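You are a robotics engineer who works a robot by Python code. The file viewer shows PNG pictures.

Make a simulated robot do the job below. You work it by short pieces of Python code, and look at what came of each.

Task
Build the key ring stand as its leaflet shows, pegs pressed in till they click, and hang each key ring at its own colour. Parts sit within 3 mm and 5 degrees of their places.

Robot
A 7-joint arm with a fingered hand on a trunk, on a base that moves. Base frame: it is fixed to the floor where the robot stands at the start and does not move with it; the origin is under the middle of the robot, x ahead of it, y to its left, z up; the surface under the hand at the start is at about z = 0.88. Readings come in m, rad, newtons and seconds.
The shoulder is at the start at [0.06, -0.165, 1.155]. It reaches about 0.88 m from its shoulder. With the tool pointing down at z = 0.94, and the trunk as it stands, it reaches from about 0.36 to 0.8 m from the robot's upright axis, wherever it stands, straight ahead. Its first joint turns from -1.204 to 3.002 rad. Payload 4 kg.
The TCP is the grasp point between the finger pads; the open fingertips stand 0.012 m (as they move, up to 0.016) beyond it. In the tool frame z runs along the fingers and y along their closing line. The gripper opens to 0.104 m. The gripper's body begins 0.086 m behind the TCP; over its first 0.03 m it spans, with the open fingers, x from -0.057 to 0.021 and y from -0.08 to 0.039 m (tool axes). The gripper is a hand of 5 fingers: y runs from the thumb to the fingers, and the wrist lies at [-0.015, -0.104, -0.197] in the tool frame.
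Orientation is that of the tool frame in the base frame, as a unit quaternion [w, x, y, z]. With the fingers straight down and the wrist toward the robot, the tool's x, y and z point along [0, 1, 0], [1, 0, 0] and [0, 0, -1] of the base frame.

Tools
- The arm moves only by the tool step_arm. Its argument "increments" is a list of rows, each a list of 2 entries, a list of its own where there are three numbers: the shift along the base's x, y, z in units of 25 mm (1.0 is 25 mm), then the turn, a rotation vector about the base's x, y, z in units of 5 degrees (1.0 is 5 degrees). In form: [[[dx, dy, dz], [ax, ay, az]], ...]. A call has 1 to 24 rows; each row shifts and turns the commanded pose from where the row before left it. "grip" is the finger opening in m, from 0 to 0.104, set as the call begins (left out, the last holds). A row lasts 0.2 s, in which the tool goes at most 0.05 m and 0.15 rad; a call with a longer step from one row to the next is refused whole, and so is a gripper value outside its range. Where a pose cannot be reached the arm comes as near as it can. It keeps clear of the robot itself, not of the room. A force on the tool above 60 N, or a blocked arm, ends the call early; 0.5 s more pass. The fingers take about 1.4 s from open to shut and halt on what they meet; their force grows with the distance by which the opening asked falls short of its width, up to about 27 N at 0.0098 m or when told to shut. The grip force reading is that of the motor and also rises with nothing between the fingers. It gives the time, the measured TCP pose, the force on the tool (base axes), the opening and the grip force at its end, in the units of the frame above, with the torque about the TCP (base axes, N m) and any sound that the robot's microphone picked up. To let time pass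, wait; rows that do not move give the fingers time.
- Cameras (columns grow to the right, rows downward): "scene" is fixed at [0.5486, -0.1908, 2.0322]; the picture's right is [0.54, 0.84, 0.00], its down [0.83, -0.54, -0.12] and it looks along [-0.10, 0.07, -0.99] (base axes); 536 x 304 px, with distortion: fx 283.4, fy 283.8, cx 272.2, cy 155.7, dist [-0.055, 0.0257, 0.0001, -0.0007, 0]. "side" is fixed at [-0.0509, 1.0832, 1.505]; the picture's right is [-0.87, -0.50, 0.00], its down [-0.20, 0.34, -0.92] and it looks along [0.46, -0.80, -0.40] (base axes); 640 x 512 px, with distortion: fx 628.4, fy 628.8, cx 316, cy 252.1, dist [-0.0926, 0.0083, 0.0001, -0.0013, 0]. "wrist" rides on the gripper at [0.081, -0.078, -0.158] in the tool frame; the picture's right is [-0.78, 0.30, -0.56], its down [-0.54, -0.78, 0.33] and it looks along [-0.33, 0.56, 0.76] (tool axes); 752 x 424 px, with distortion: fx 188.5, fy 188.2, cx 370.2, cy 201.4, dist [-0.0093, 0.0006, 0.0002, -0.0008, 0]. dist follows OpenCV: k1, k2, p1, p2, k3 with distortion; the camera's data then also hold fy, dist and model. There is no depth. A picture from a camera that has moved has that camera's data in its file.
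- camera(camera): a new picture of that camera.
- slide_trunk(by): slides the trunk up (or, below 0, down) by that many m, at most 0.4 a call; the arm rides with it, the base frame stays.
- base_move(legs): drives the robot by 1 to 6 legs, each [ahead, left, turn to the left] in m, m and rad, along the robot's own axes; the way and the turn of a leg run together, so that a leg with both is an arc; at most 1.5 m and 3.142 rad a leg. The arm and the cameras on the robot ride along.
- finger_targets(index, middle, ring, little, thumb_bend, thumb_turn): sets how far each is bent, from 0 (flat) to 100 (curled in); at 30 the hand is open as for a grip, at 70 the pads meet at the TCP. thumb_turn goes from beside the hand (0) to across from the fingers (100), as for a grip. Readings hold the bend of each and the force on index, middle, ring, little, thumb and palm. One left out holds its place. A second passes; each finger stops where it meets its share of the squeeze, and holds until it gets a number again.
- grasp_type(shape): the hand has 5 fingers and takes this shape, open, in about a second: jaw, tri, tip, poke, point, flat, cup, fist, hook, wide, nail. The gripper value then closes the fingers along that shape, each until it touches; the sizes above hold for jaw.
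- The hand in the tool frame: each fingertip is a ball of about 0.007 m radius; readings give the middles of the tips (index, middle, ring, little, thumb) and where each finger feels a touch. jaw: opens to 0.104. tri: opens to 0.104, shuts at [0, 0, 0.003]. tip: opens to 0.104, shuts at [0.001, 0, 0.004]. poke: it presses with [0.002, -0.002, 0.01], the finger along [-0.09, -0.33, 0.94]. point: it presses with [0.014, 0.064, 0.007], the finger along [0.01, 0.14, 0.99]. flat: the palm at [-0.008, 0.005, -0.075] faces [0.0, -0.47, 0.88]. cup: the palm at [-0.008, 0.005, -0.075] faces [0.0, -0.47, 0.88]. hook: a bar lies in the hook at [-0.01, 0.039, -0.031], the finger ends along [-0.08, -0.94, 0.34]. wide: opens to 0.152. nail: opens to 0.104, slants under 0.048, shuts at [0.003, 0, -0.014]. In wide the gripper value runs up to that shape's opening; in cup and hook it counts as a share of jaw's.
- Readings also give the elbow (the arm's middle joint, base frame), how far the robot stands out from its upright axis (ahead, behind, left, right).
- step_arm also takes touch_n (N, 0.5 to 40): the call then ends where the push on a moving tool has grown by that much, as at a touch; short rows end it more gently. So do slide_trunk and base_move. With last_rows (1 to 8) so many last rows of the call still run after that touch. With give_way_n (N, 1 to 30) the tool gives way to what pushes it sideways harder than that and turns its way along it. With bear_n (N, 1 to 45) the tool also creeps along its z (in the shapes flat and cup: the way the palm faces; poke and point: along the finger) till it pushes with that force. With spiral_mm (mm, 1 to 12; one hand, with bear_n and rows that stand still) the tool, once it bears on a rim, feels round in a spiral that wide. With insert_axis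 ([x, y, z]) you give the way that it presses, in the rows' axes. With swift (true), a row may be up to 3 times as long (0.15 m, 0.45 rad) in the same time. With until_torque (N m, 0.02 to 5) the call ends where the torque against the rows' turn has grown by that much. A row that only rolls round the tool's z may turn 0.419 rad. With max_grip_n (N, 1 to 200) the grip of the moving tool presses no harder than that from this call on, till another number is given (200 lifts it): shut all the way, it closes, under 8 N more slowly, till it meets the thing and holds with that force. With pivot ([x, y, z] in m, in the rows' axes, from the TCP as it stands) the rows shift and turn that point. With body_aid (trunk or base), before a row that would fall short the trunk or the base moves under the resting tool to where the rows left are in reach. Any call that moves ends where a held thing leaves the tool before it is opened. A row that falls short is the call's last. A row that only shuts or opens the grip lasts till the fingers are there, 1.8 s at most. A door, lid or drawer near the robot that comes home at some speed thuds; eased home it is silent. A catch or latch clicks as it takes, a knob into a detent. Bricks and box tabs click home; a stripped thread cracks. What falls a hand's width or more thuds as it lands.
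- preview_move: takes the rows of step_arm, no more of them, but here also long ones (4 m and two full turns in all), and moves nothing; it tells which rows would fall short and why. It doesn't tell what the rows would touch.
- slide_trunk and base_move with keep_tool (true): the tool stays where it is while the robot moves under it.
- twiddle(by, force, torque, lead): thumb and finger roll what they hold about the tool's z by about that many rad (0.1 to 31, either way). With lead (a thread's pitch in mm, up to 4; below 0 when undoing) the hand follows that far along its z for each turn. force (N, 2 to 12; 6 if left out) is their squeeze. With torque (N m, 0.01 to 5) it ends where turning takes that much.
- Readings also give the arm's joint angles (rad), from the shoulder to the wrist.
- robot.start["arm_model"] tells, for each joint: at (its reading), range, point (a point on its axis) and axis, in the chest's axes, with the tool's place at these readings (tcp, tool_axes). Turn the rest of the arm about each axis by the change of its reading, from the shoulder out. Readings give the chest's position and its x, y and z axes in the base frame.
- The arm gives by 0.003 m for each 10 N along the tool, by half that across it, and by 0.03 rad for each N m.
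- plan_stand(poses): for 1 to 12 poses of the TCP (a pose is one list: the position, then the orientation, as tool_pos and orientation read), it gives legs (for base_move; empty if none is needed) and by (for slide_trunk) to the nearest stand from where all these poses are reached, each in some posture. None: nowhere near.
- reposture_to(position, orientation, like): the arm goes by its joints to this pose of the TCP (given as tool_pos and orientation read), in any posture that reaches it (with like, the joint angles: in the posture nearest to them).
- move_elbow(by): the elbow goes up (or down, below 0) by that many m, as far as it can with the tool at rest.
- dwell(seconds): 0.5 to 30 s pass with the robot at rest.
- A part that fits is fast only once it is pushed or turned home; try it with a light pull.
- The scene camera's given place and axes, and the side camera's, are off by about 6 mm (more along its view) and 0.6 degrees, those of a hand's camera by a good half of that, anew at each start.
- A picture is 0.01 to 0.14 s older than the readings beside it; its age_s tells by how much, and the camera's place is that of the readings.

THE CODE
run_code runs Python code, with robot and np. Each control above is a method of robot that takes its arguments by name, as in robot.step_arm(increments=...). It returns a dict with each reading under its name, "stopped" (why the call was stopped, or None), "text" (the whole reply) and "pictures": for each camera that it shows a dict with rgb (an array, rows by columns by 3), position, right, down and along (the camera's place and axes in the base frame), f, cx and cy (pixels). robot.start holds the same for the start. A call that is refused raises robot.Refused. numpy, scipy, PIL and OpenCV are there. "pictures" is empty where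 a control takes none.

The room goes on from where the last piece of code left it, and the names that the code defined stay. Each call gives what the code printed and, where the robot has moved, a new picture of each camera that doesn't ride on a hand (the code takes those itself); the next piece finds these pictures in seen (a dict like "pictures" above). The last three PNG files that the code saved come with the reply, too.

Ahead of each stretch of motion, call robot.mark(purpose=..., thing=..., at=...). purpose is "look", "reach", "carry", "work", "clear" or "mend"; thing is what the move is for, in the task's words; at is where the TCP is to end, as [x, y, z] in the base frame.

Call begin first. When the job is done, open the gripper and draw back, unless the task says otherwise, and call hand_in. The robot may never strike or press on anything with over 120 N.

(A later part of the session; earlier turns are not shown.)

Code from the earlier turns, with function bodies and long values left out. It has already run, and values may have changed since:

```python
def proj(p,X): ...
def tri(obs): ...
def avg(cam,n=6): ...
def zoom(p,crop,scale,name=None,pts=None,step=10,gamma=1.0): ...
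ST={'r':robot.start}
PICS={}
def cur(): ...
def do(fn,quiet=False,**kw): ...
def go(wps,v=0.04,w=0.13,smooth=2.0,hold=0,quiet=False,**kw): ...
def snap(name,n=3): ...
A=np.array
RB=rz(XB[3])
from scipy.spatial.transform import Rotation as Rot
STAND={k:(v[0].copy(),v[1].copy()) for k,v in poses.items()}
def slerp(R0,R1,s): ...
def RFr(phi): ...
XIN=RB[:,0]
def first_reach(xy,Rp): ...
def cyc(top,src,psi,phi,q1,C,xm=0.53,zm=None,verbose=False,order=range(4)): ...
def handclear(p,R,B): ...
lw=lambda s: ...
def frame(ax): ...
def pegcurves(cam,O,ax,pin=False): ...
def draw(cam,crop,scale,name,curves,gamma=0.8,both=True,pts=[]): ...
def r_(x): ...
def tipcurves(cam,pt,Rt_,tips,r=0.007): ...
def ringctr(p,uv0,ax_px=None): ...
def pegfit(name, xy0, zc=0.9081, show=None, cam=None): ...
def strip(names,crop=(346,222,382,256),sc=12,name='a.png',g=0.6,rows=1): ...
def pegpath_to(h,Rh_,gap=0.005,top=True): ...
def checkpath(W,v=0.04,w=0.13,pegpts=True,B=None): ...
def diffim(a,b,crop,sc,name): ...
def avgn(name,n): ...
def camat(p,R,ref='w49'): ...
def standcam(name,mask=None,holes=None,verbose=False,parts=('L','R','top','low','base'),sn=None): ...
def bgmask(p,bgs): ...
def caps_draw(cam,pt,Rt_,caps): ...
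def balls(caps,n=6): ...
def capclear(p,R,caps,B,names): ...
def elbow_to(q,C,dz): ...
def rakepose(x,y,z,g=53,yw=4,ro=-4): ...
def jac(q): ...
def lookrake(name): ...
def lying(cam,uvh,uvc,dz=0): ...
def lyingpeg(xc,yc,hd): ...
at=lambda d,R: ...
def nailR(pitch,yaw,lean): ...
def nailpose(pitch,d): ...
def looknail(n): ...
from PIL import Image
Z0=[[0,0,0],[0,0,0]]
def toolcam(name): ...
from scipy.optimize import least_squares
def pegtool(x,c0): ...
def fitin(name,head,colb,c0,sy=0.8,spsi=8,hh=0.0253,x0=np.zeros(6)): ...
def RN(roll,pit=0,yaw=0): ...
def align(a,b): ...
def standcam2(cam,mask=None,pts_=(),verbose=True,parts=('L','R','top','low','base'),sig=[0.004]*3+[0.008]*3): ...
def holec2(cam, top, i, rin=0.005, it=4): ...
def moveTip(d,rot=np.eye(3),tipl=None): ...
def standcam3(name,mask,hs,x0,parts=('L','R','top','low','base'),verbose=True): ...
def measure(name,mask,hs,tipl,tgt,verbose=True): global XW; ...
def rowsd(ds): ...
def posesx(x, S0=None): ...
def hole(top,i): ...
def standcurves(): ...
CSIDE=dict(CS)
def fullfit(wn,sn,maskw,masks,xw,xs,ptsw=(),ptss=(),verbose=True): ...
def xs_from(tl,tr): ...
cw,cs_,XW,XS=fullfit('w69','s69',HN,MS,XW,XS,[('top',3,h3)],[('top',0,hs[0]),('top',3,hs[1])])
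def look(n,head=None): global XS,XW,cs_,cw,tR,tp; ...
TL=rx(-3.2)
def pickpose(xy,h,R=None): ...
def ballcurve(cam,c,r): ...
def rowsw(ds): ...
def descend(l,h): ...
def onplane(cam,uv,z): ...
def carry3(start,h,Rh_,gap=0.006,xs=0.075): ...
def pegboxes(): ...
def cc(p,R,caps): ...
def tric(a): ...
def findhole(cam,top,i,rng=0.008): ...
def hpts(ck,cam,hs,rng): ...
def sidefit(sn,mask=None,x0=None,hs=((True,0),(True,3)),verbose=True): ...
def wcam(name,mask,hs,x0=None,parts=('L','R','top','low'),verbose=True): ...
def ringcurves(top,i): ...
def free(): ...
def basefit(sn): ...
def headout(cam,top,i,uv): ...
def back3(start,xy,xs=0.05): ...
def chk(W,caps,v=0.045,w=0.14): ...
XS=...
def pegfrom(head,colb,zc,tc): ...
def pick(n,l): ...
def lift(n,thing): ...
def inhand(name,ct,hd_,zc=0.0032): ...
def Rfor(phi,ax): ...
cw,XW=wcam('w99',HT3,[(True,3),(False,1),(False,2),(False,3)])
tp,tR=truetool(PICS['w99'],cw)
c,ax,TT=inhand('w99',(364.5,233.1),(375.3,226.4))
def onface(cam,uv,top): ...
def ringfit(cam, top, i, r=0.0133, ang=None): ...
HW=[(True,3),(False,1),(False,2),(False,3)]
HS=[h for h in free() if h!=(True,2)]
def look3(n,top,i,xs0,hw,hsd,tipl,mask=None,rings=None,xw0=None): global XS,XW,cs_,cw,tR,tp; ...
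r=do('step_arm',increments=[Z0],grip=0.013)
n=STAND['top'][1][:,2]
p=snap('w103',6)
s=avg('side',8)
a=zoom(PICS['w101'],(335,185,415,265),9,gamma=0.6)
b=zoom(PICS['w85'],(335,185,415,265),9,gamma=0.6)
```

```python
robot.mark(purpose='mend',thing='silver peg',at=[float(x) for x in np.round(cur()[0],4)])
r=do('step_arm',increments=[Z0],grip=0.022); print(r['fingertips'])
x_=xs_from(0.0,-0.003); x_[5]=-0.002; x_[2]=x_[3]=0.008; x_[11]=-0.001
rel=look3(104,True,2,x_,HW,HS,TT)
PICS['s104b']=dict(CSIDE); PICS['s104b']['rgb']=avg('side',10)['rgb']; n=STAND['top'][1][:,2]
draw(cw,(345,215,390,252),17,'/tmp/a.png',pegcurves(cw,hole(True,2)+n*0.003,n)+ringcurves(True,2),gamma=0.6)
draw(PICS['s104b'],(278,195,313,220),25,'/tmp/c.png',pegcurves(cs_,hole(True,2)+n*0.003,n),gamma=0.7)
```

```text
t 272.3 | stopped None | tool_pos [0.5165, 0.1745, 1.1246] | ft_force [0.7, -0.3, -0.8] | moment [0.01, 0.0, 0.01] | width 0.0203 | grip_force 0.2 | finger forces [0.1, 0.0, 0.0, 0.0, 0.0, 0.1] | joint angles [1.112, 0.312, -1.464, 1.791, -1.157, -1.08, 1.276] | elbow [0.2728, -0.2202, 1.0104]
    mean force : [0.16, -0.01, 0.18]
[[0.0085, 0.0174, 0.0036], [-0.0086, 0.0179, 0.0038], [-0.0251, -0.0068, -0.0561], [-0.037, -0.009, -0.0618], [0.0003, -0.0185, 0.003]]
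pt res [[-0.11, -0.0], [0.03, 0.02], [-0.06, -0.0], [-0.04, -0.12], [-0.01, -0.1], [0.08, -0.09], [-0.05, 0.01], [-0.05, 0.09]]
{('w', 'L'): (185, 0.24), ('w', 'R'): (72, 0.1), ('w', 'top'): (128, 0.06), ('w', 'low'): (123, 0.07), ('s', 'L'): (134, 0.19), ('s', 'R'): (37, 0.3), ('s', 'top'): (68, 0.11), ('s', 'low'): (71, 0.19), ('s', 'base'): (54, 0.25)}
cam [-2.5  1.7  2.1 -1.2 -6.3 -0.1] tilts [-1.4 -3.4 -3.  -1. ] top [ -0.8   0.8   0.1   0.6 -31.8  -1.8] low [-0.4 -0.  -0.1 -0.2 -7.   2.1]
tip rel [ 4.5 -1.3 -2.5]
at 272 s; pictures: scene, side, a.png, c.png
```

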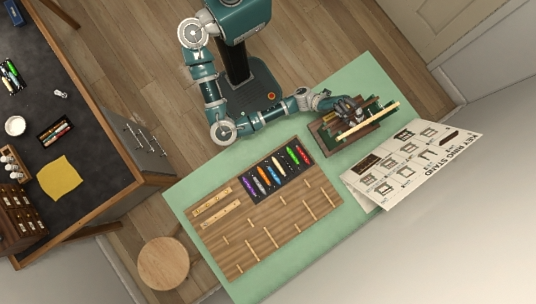

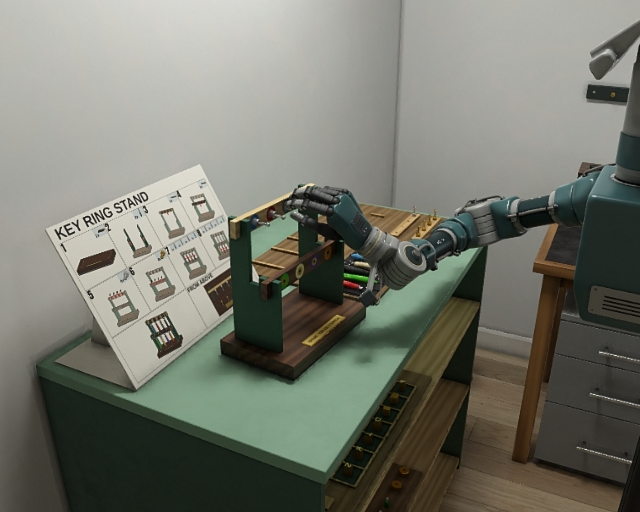

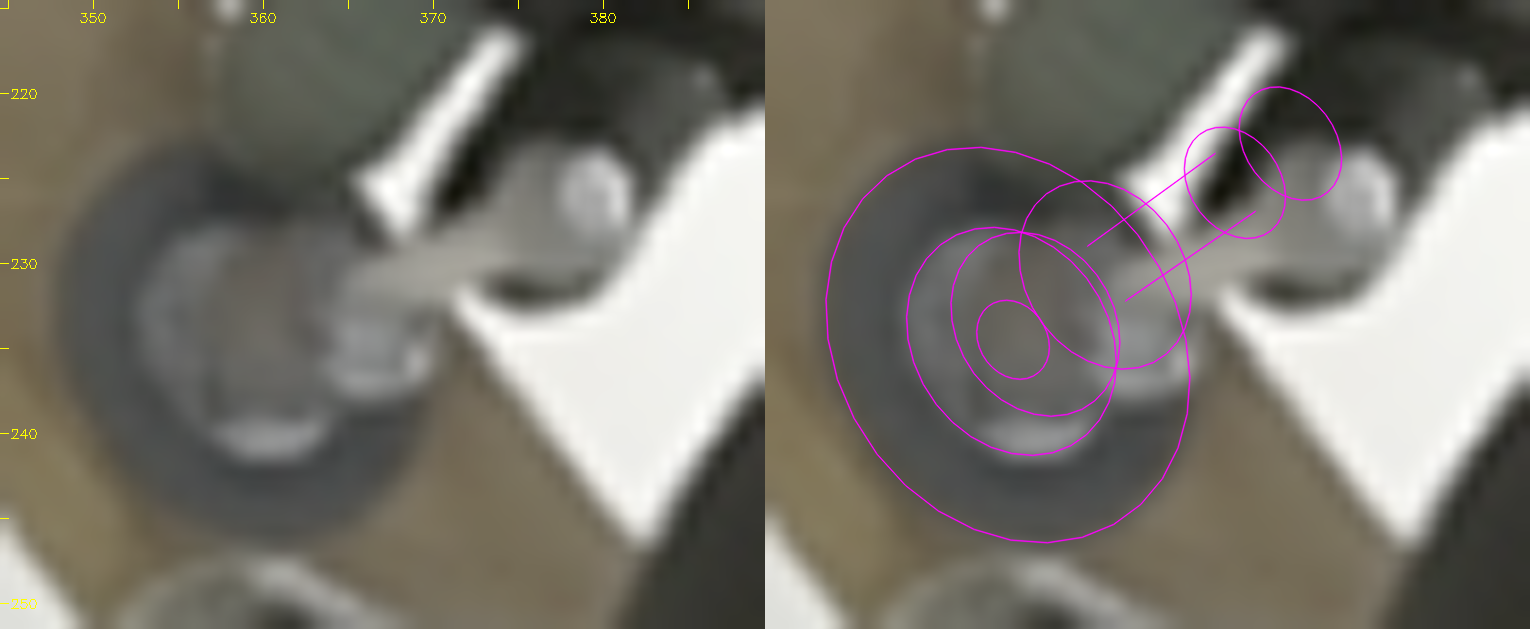

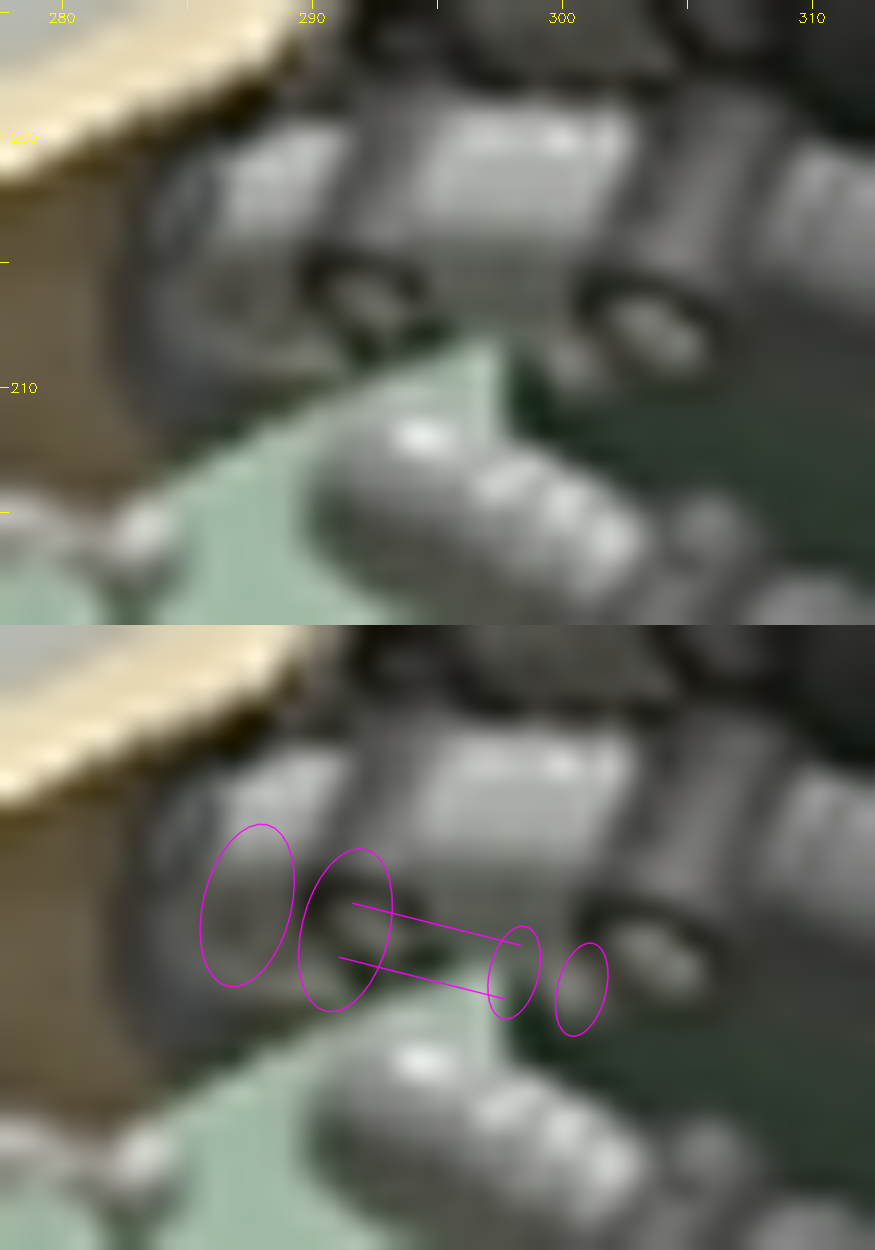

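```python
P_,e_=tri([(cw,A([378,227.])),(cs_,A([300.2,208.8]))]); print('head',np.round(RB.T@(P_-hole(True,2))*1000,1),e_)
def behind(top,i,out,phi,lat=(0,0),pitch=1.0):
    # pose with the collar top (out m before the face) just ahead of the three tips
    Rn=Rot.from_rotvec(RB[:,1]*np.radians(pitch)).as_matrix()@RFr(phi)@TL
    tgt=hole(top,i)+RB@A([-out,lat[0],lat[1]]); ptrue=tgt-Rn@A([0,-0.0004,0.0118])
    p0,R0=cur(); return p0+(ptrue-tp),Rn@tR.T@R0
w_=behind(True,2,0.0118,-28,(-0.0005,0)); print(np.round(RB.T@(w_[0]-cur()[0])*1000,1))
robot.mark(purpose='work',thing='silver peg',at=[float(x) for x in np.round(w_[0],4)])
r=go([w_],v=0.004,w=0.04,smooth=0.8)
r=do('step_arm',increments=[Z0],grip=0.0015,max_grip_n=8); print(r['fingertips'])
CTP=A([0,-0.0004,0.0118])
rel=look3(105,True,2,XS,HW,HS,CTP)
```

```text
head [-29.7  -3.7  -1.1] [array([-1.5,  0. ]), array([ 0.7, -0.5])]
[-9.9  4.4  3.2]
t 273.5 | stopped None | tool_pos [0.5079, 0.1784, 1.1262] | ft_force [0.9, -0.5, -0.9] | moment [-0.01, 0.0, -0.01] | width 0.0203 | grip_force 0.0 | finger forces [0.0, 0.0, 0.1, 0.1, 0.1, 0.1] | joint angles [1.091, 0.25, -1.428, 1.833, -1.031, -1.175, 1.082] | elbow [0.273, -0.1986, 1.0054]
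   err mm [ 1.2 -1.6 -4.3] deg [0.19 0.2  0.35]
t 274.9 | stopped None | tool_pos [0.5077, 0.1789, 1.1262] | ft_force [-0.3, 0.5, 0.6] | moment [0.02, -0.04, -0.02] | width 0.0005 | grip_force 4.0 | finger forces [0.0, 1.9, 0.1, 0.0, 2.1, 0.0] | joint angles [1.089, 0.243, -1.428, 1.827, -1.033, -1.182, 1.075] | elbow [0.2746, -0.1944, 1.005]
    mean force : [0.09, -0.01, -0.08]
    touch : [None, [-0.0053, 0.0067, 0.0121], None, None, [0.0006, 0.0015, 0.0042]]
[[0.008, 0.0052, 0.0038], [-0.0086, 0.0093, 0.005], [-0.0249, -0.007, -0.0574], [-0.036, -0.0077, -0.0644], [0.0004, -0.0049, 0.003]]
pt res [[-0.14, -0.02], [-0.02, 0.01], [0.04, -0.07], [0.07, -0.28], [0.03, -0.21], [0.13, -0.1], [-0.11, 0.13], [-0.06, -0.09], [-0.04, -0.01]]
{('w', 'L'): (204, 0.22), ('w', 'R'): (80, 0.13), ('w', 'top'): (115, 0.09), ('w', 'low'): (131, 0.07), ('s', 'L'): (136, 0.18), ('s', 'R'): (49, 0.25), ('s', 'top'): (70, 0.13), ('s', 'low'): (74, 0.23), ('s', 'base'): (55, 0.25)}
cam [-2.6  0.3  1.8 -1.5 -4.1  1.9] tilts [-0.7 -2.5 -2.7 -0.7] top [ -0.4   0.9   0.1   0.8 -13.8  -0.6] low [-0.4 -0.2 -0.1  0.1 -4.7  1. ]
tip rel [-11.2  -0.4  -0.8]
at 275 s; pictures: scene, side, a.png, c.png
```

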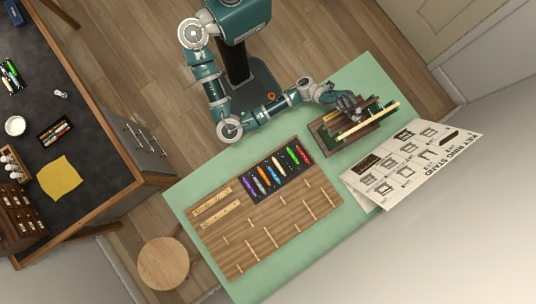

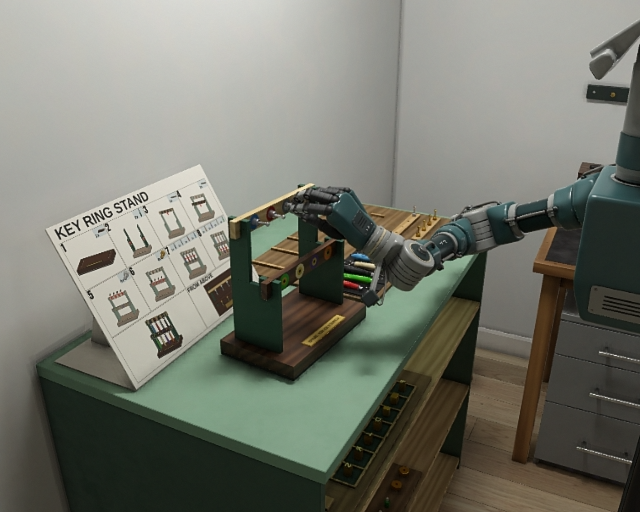

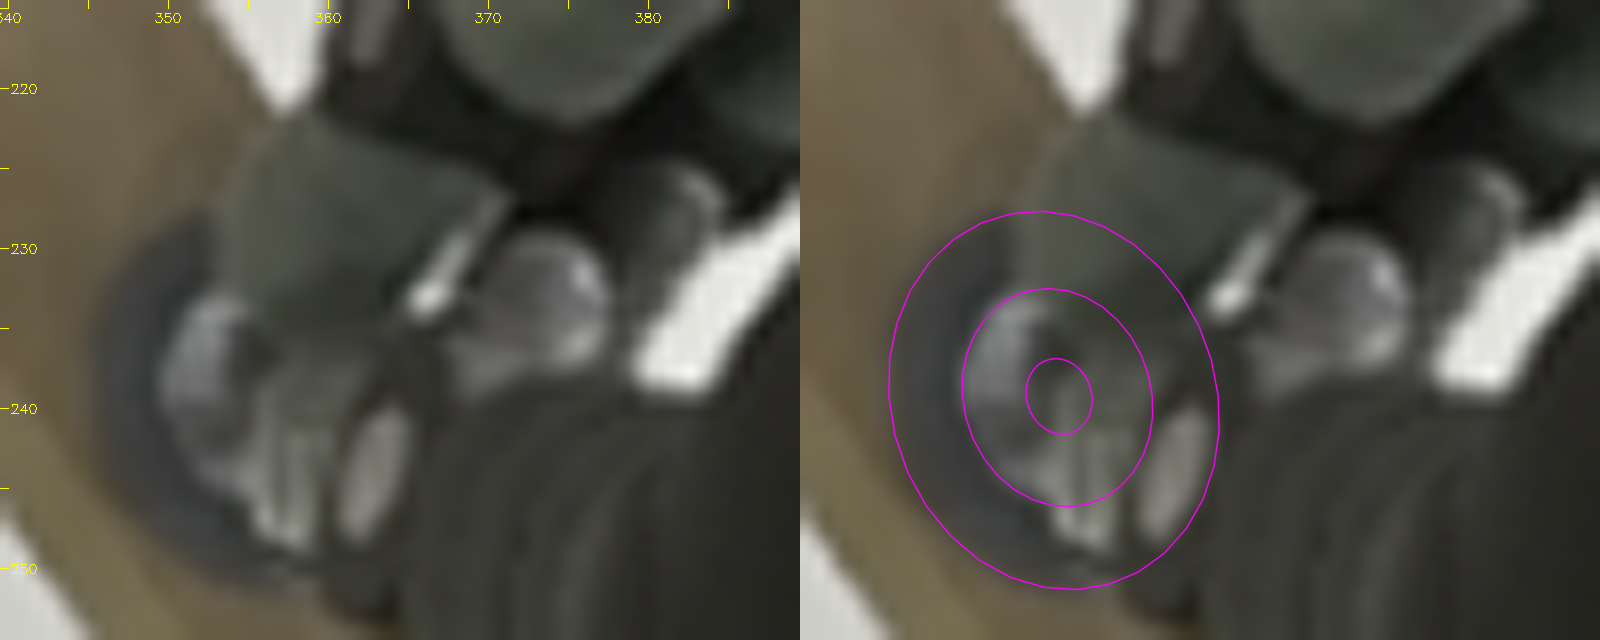

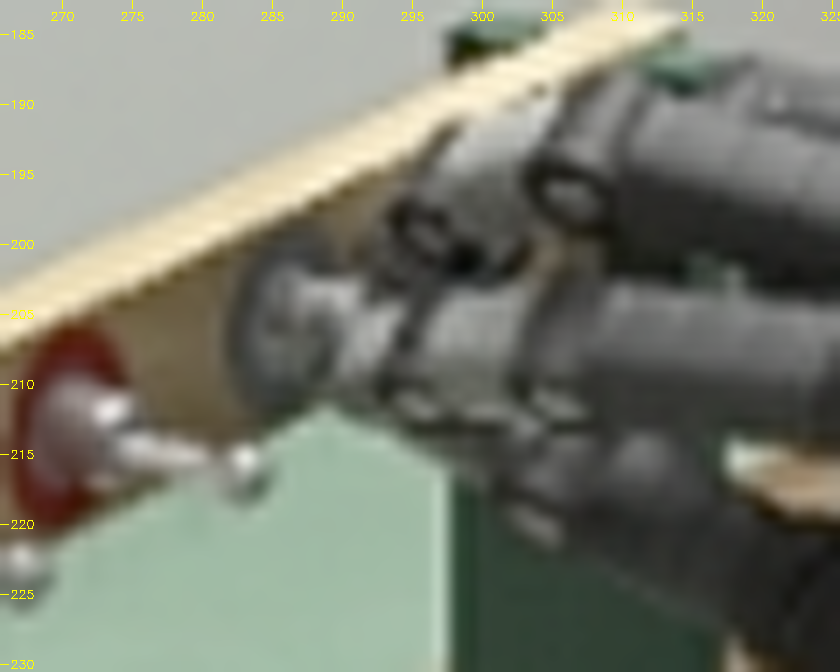

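```python
print('head',headout(cw,True,2,(373.5,233.3)))
robot.mark(purpose='work',thing='silver peg',at=[float(x) for x in np.round(cur()[0]+XIN*0.017,4)])
r=do('step_arm',increments=rowsd([[2.5,0.3,0.3],[3,0.3,0.3],[3,0,0.2],[2,0,0.1],[1.6,0,0],[1.4,0,0],[1.3,0,0],[1.2,0,0],[1.0,0,0]]+[[0,0,0]]*2),touch_n=9)
print('heard',r.get('heard'))
rel=look3(106,True,2,xs_from(0.035,0.035),HW,HS,CTP)
```

```text
head (np.float64(33.5), array([-0.5, -1.2]))
t 277.3 | stopped None | tool_pos [0.5197, 0.1792, 1.129] | ft_force [-8.6, 0.3, 0.4] | moment [-0.01, -0.06, 0.02] | width 0.0005 | grip_force 8.2 | finger forces [4.6, 6.2, 0.0, 0.1, 9.5, 0.0] | joint angles [1.108, 0.241, -1.426, 1.782, -1.028, -1.155, 1.115] | elbow [0.276, -0.192, 1.0116]
    mean force : [-8.94, -0.27, 0.98]
    touch : [[0.0049, 0.0061, 0.0082], [-0.0044, 0.0064, 0.0111], None, None, [0.0011, 0.0011, 0.0058]]
heard None
pt res [[-0.36, 0.04], [-0.24, 0.14], [-0.01, -0.04], [0.1, 0.01], [0.03, -0.03], [0.02, -0.24], [-0.01, -0.05], [-0.12, 0.07]]
{('w', 'L'): (192, 0.29), ('w', 'R'): (74, 0.1), ('w', 'top'): (119, 0.07), ('w', 'low'): (131, 0.42), ('s', 'L'): (148, 0.21), ('s', 'R'): (47, 0.21), ('s', 'top'): (61, 0.09), ('s', 'low'): (69, 0.26), ('s', 'base'): (52, 0.18)}
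cam [-3.2  1.2  1.9 -0.3 -3.2  0.7] tilts [44.2 43.4 -7.1 -4.5] top [10.   1.8  1.   0.6 35.6 -0.8] low [ 5.8  0.8  3.7 -0.1 10.  -0.5]
tip rel [-8.8 -0.2  1.4]
at 277 s; pictures: scene, side, a.png, c.png
```

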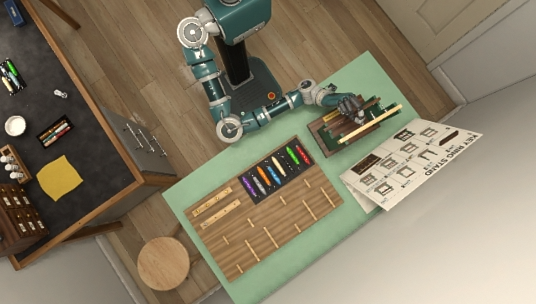

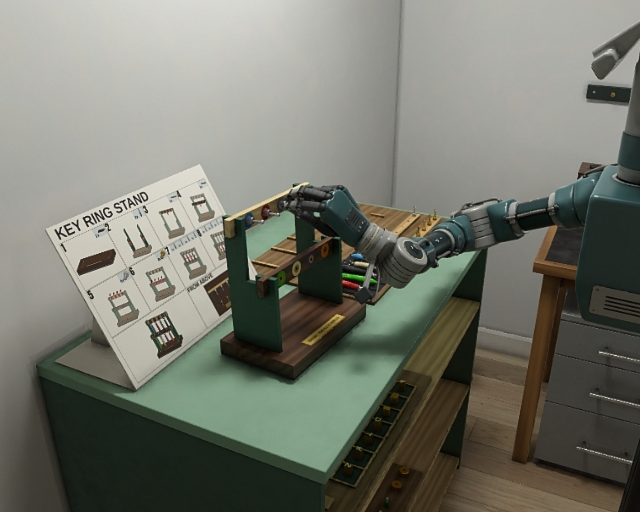

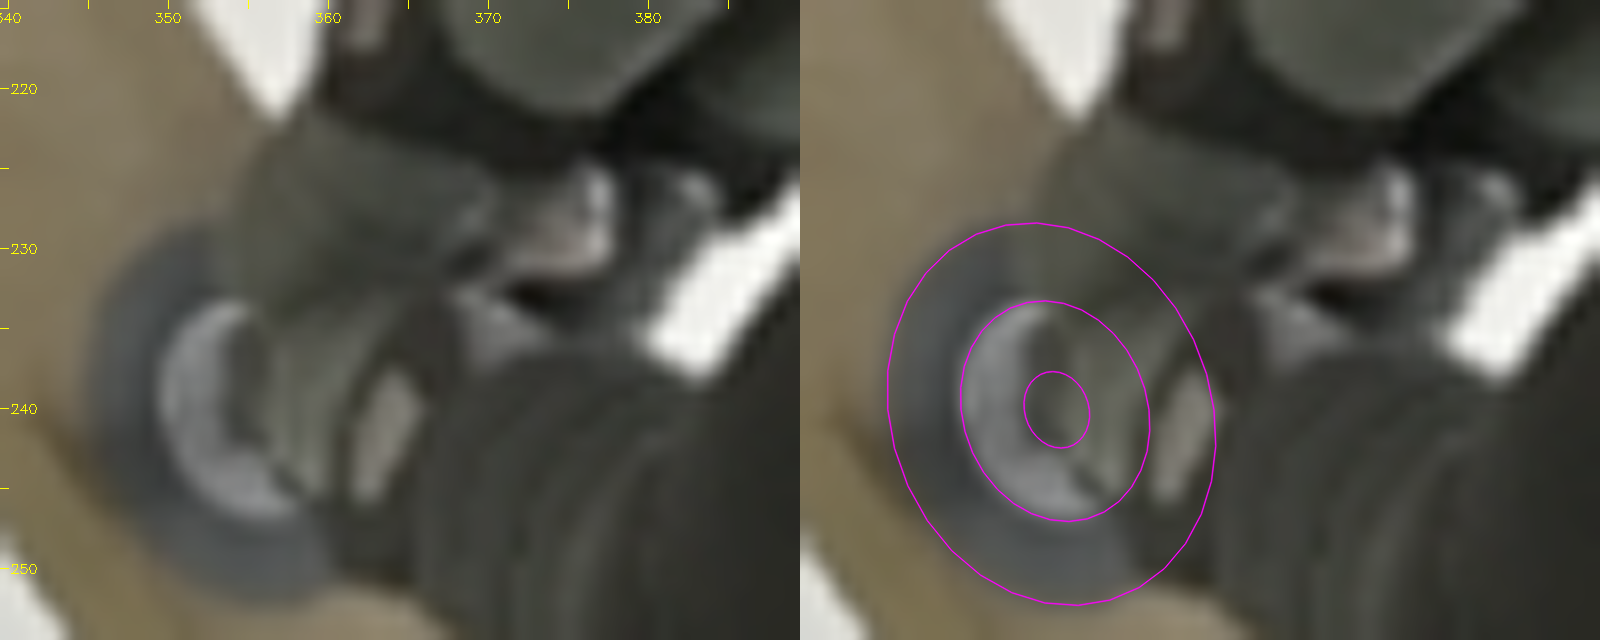

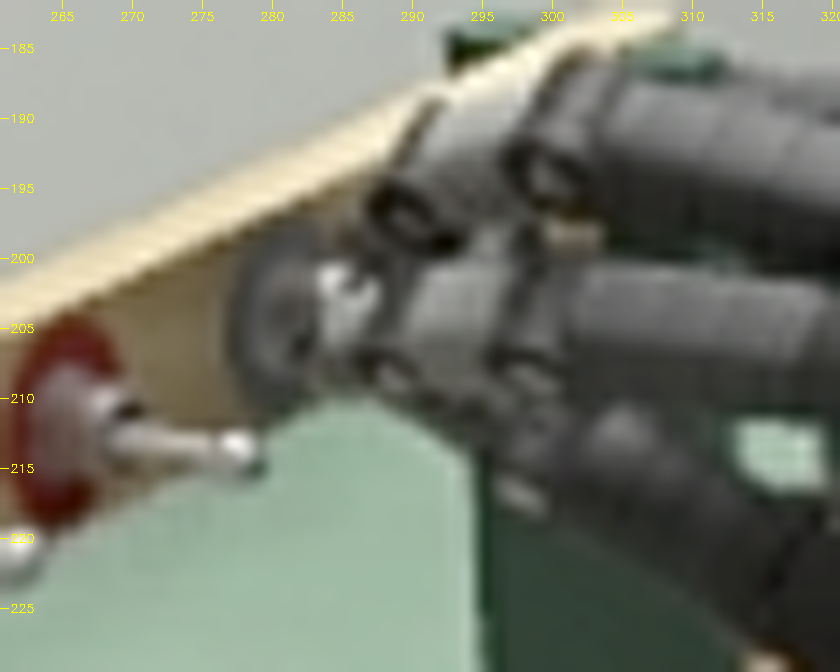

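```python
def tiltof(cam,top,i,uv,out):
    R=STAND['top' if top else 'low'][1]; h=hole(top,i)
    s=least_squares(lambda x:proj(cam,h+R[:,2]*out+R[:,0]*x[0]+R[:,1]*x[1])-A(uv),[0,0],x_scale=0.001).x
    print('head offset y,z mm',np.round(s*1000,1),'tilt',round(np.degrees(np.hypot(*s)/out),1)); return s
for out in (0.029,0.0305,0.032): tiltof(cw,True,2,(374.2,227.7),out)
for out in (0.002,0.0035,0.005): tiltof(cw,True,2,(358.4,238.2),out)
n=STAND['top'][1][:,2]; p=snap('w106b',10); cwb=dict(cw); cwb['rgb']=p['rgb']
draw(cwb,(345,215,390,252),17,'/tmp/a.png',pegcurves(cw,hole(True,2)+n*0.003,n)+ringcurves(True,2),gamma=0.6); basefit('s106')
```

```text
head offset y,z mm [2.2 6.8] tilt 14.2
head offset y,z mm [2.5 5.6] tilt 11.4
head offset y,z mm [2.8 4.3] tilt 9.1
head offset y,z mm [-0.1  3. ] tilt 87.3
head offset y,z mm [0.2 2. ] tilt 32.7
head offset y,z mm [0.4 0.9] tilt 11.8
s106 [ 0.  -0.1  0.3  0.1  3.  -0.7] [0.8 0.9 0.8 2.7 3.1 3.6]
at 277 s; pictures: a.png
```

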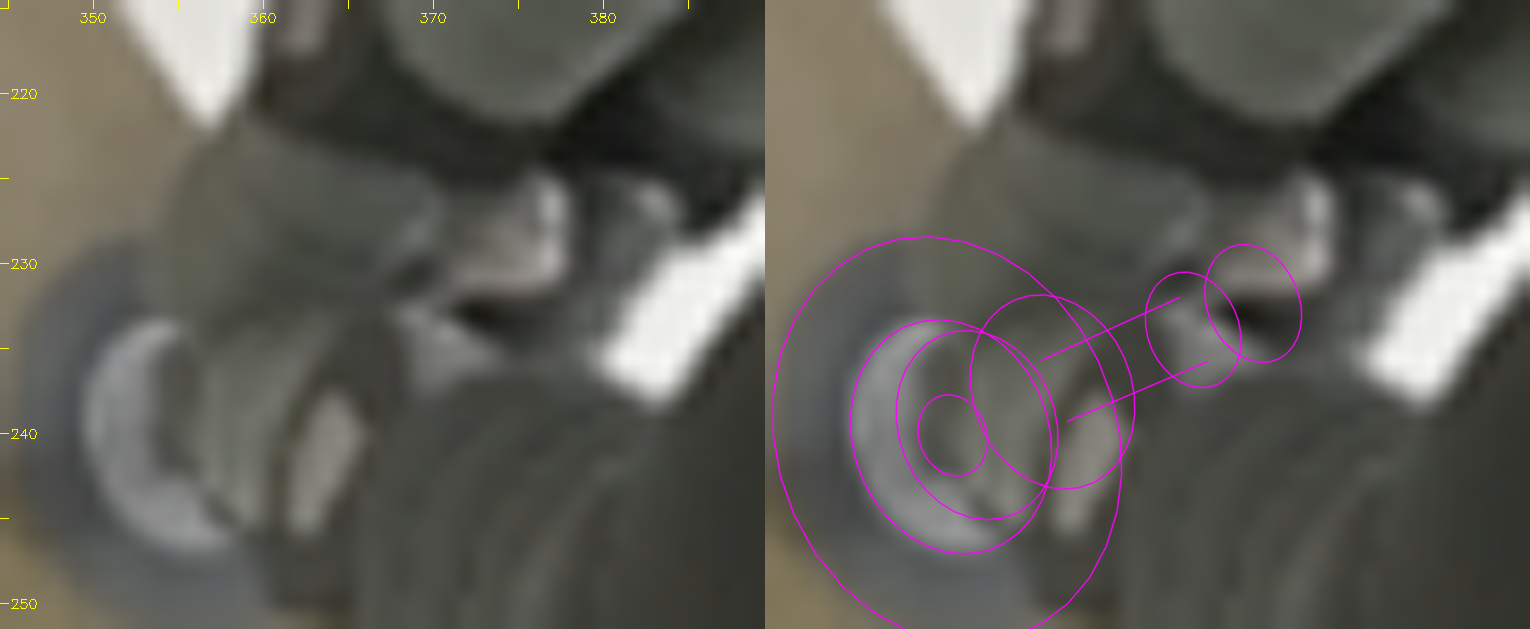

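```python
r=do('step_arm',increments=rowsd([[0,-0.5,-1.1],[0,-0.5,-1.1],[0.3,-0.4,-1.0],[0.5,0,-0.3]]+[[0,0,0]]*2),touch_n=5)
print('heard',r.get('heard'), r['fingertips'])
rel=look3(107,True,2,XS,HW,HS,CTP)
```

```text
t 278.7 | stopped None | tool_pos [0.5214, 0.1789, 1.1293] | ft_force [-9.5, -0.1, 3.8] | moment [-0.02, -0.08, 0.02] | width 0.0005 | grip_force 8.3 | finger forces [5.7, 7.3, 0.0, 0.0, 7.7, 0.1] | joint angles [1.107, 0.243, -1.426, 1.778, -1.038, -1.154, 1.122] | elbow [0.2779, -0.1953, 1.0103]
    mean force : [-8.69, 0.03, 3.03]
    touch : [[0.0043, 0.0069, 0.0089], [-0.0041, 0.0071, 0.0111], None, None, [0.001, 0.0012, 0.0055]]
heard None [[0.0083, 0.0054, 0.0043], [-0.0077, 0.0091, 0.004], [-0.025, -0.0045, -0.065], [-0.0372, -0.0069, -0.0696], [0.0014, -0.0021, 0.0018]]
pt res [[-0.09, -0.09], [-0.12, -0.02], [-0.07, -0.08], [0.18, -0.11], [0.06, -0.1], [-0.01, -0.17], [0.03, -0.03], [0.01, -0.02]]
{('w', 'L'): (198, 0.35), ('w', 'R'): (69, 0.09), ('w', 'top'): (121, 0.08), ('w', 'low'): (120, 0.46), ('s', 'L'): (138, 0.22), ('s', 'R'): (46, 0.23), ('s', 'top'): (64, 0.08), ('s', 'low'): (70, 0.28), ('s', 'base'): (51, 0.16)}
cam [-2.   0.3  1.8 -1.9 -4.9 -2.1] tilts [44.1 43.3 -6.  -3.1] top [10.   1.5  1.   0.8 35.1 -0.5] low [ 5.8  0.6  3.7  1.  -2.2  0.3]
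tip rel [-8.7 -0.6  0.6]
at 279 s; pictures: scene, side, a.png, c.png
```

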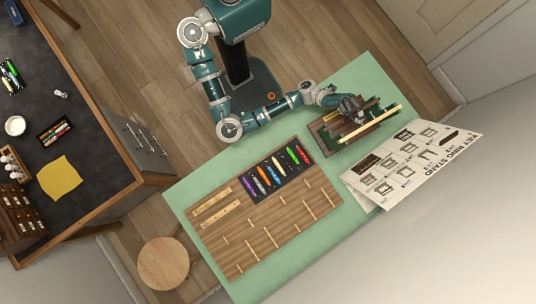

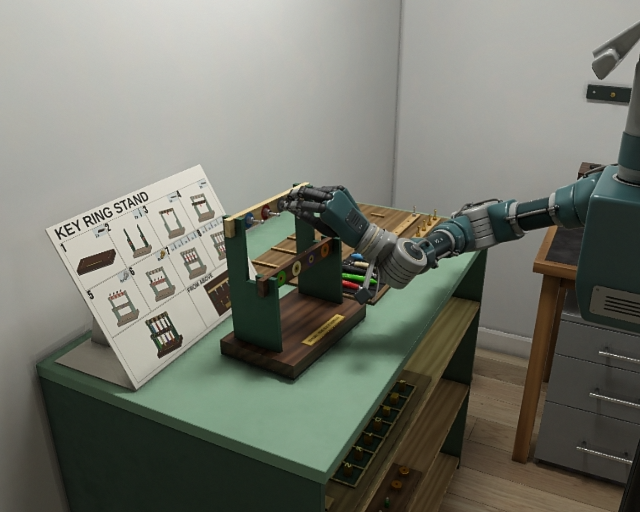

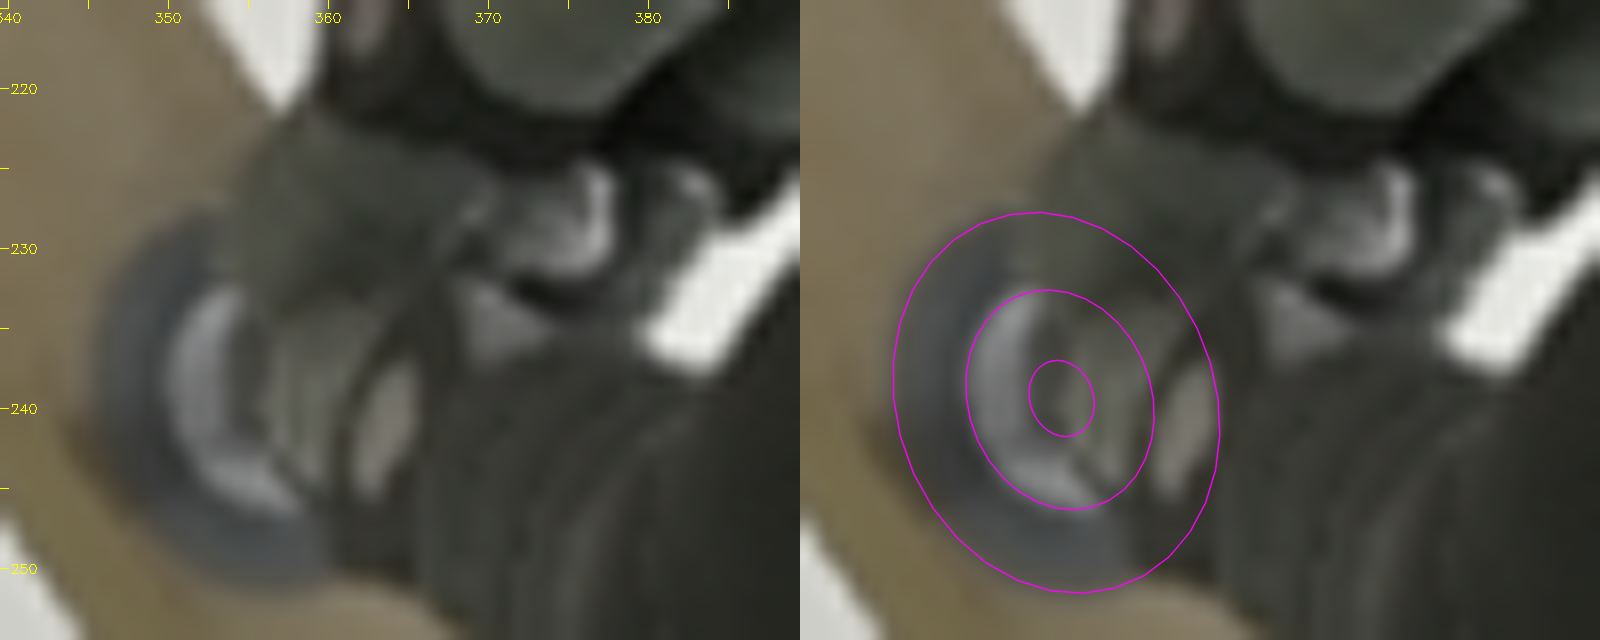

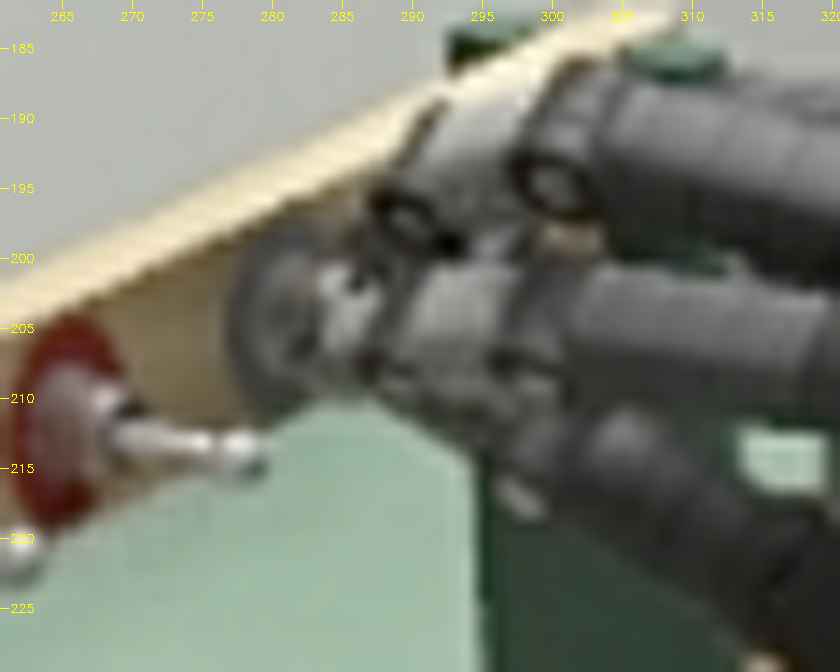

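```python
robot.mark(purpose='mend',thing='silver peg',at=[float(x) for x in np.round(cur()[0]-XIN*0.018,4)])
r=do('step_arm',increments=rowsd([[-3,0,0],[-4.5,0,0],[-4.5,0,0],[-3.5,0,0],[-2.5,0,0]]+[[0,0,0]]*2),grip=0.0,max_grip_n=2.5)
print(r['fingertips'])
rel=look3(108,True,2,xs_from(-0.002,-0.004),HW,HS,CTP)
n=STAND['top'][1][:,2]; draw(cw,(345,215,390,252),17,'/tmp/a.png',pegcurves(cw,hole(True,2)+n*0.003,n)+ringcurves(True,2),gamma=0.6)
```

```text
t 280.4 | stopped None | tool_pos [0.5079, 0.1764, 1.125] | ft_force [0.3, -0.4, 0.3] | moment [-0.01, -0.05, -0.01] | width 0.0005 | grip_force 2.6 | finger forces [2.8, 3.0, 0.1, 0.0, 1.4, 0.0] | joint angles [1.086, 0.248, -1.428, 1.833, -1.035, -1.182, 1.077] | elbow [0.2725, -0.1973, 1.0033]
    mean force : [1.03, -0.35, 0.42]
    touch : [[0.0046, 0.0067, 0.01], [-0.0053, 0.0058, 0.0121], None, None, [0.0007, 0.0015, 0.0032]]
[[0.0082, 0.0057, 0.004], [-0.0094, 0.0073, 0.0036], [-0.0246, -0.0058, -0.0611], [-0.0361, -0.008, -0.0656], [0.001, -0.0035, 0.0022]]
pt res [[-0.12, -0.03], [-0.04, -0.01], [0.04, -0.03], [0.03, -0.34], [0.02, -0.16], [0.07, 0.06], [-0.26, 0.09], [-0.13, -0.01], [-0.05, 0.1]]
{('w', 'L'): (192, 0.23), ('w', 'R'): (76, 0.13), ('w', 'top'): (112, 0.08), ('w', 'low'): (129, 0.11), ('s', 'L'): (139, 0.17), ('s', 'R'): (39, 0.2), ('s', 'top'): (72, 0.13), ('s', 'low'): (73, 0.18), ('s', 'base'): (53, 0.24)}
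cam [-1.8  0.6  2.2 -1.2 -4.7  1.6] tilts [-1.3 -5.8  2.7  5.3] top [ -1.4  -0.9   0.2   0.6 -12.9  -4.5] low [ -0.7  -1.   -0.2   1.2 -13.7  -1.4]
tip rel [-9.6 -1.1 -2. ]
at 280 s; pictures: scene, side, c.png, a.png
```

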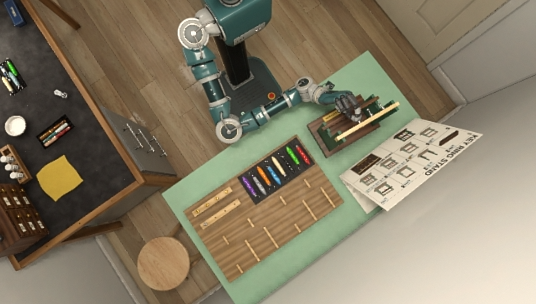

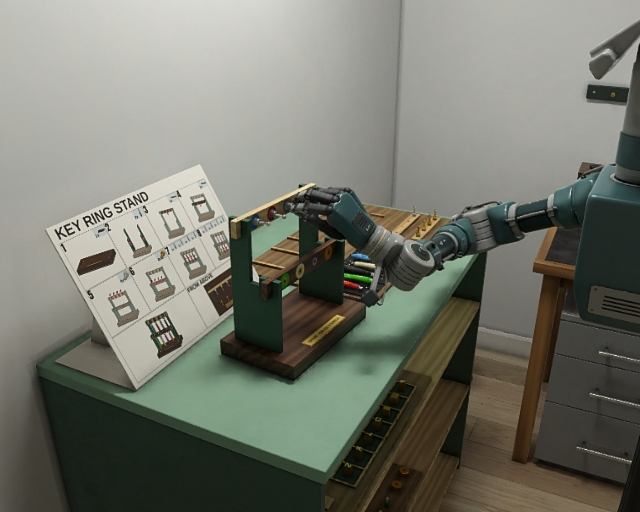

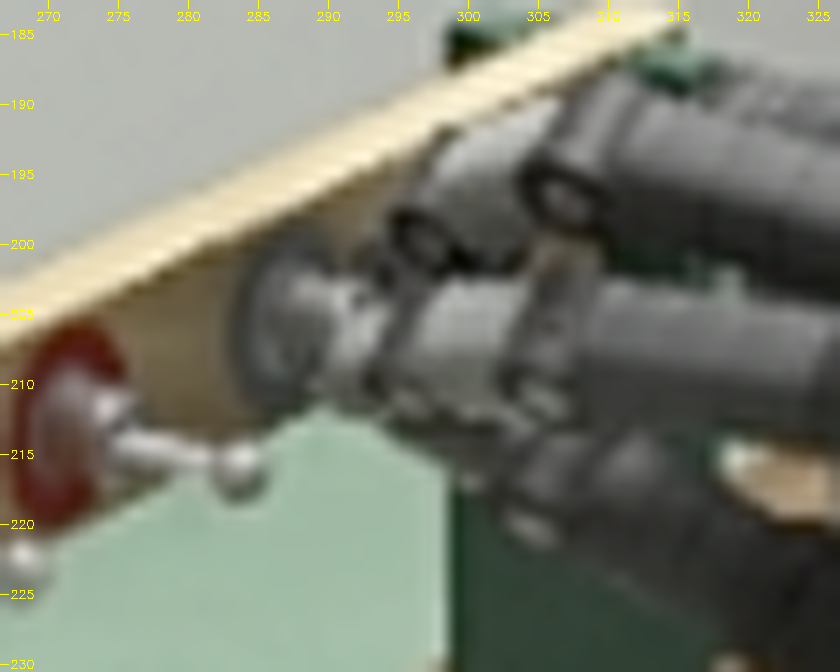

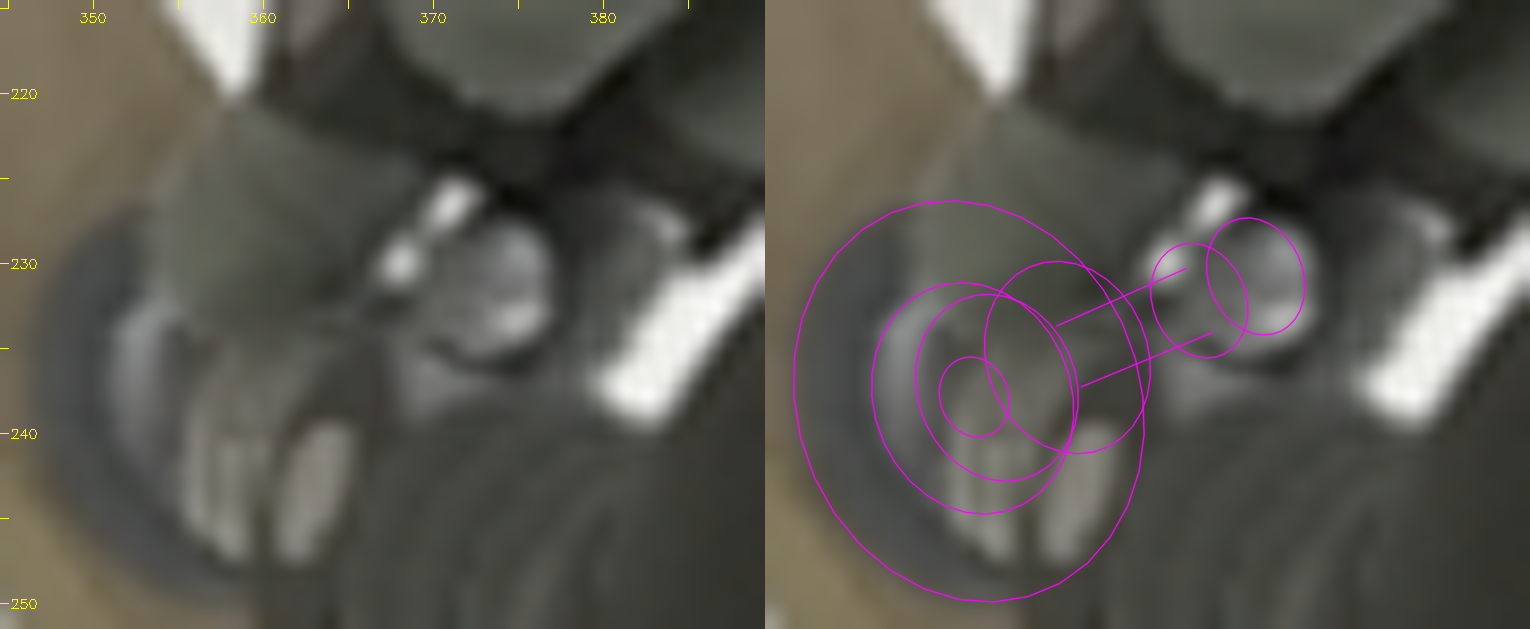

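```python
r=do('step_arm',increments=[Z0],grip=0.012)
r=do('step_arm',increments=rowsd([[-1.5,0.5,0.6],[-1.5,0.5,0.6]]))
r=do('step_arm',increments=[Z0],grip=0.0,max_grip_n=3); print(r['fingertips'])
rel=look3(109,True,2,xs_from(0,-0.003),HW,HS,CTP)
n=STAND['top'][1][:,2]; draw(cw,(345,215,390,252),17,'/tmp/a.png',pegcurves(cw,hole(True,2)+n*0.003,n)+ringcurves(True,2),gamma=0.6)
```

```text
t 281.2 | stopped None | tool_pos [0.5065, 0.1768, 1.1253] | ft_force [0.3, -0.2, -0.1] | moment [-0.07, -0.02, 0.03] | width 0.0107 | grip_force 0.0 | finger forces [0.0, 0.1, 0.0, 0.0, 0.1, 0.0] | joint angles [1.086, 0.248, -1.428, 1.833, -1.035, -1.182, 1.075] | elbow [0.2725, -0.1973, 1.0033]
    mean force : [0.38, -0.08, 0.2]
t 281.9 | stopped None | tool_pos [0.5038, 0.179, 1.1274] | ft_force [-0.1, -0.5, -0.3] | moment [0.01, 0.01, 0.0] | width 0.0107 | grip_force 0.1 | finger forces [0.0, 0.0, 0.0, 0.0, 0.0, 0.1] | joint angles [1.084, 0.243, -1.426, 1.838, -1.033, -1.187, 1.066] | elbow [0.2715, -0.1972, 1.0051]
t 282.9 | stopped None | tool_pos [0.5043, 0.1788, 1.1262] | ft_force [1.0, 0.0, 0.0] | moment [0.02, 0.0, -0.03] | width 0.0001 | grip_force 3.0 | finger forces [0.5, 0.2, 0.0, 0.1, 1.0, 0.0] | joint angles [1.084, 0.243, -1.426, 1.836, -1.033, -1.187, 1.066] | elbow [0.2715, -0.1972, 1.0051]
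    mean force : [0.04, -0.04, -0.23]
    touch : [[0.0041, 0.0058, -0.0039], None, None, None, [-0.0001, 0.0034, 0.0029]]
[[0.0091, 0.0039, 0.0035], [-0.0087, 0.0025, 0.0024], [-0.0251, -0.0068, -0.0586], [-0.0367, -0.0074, -0.0636], [0.0004, -0.004, 0.002]]
pt res [[-0.11, -0.03], [-0.09, 0.01], [0.07, -0.0], [-0.01, -0.23], [-0.02, -0.14], [0.09, -0.03], [-0.2, 0.03], [-0.07, -0.04], [-0.0, -0.02]]
{('w', 'L'): (200, 0.19), ('w', 'R'): (77, 0.12), ('w', 'top'): (132, 0.06), ('w', 'low'): (130, 0.07), ('s', 'L'): (138, 0.21), ('s', 'R'): (44, 0.25), ('s', 'top'): (72, 0.11), ('s', 'low'): (76, 0.18), ('s', 'base'): (54, 0.24)}
cam [-2.7  0.5  1.5 -2.8 -5.9  2.6] tilts [-1.9 -3.1 -4.5 -3.5] top [-1.1  0.9  0.7 -0.3 33.   1. ] low [-0.4  0.  -0.1 -0.2 -2.9  0.2]
tip rel [-13.1  -0.3  -1.1]
at 283 s; pictures: scene, side, c.png, a.png
```

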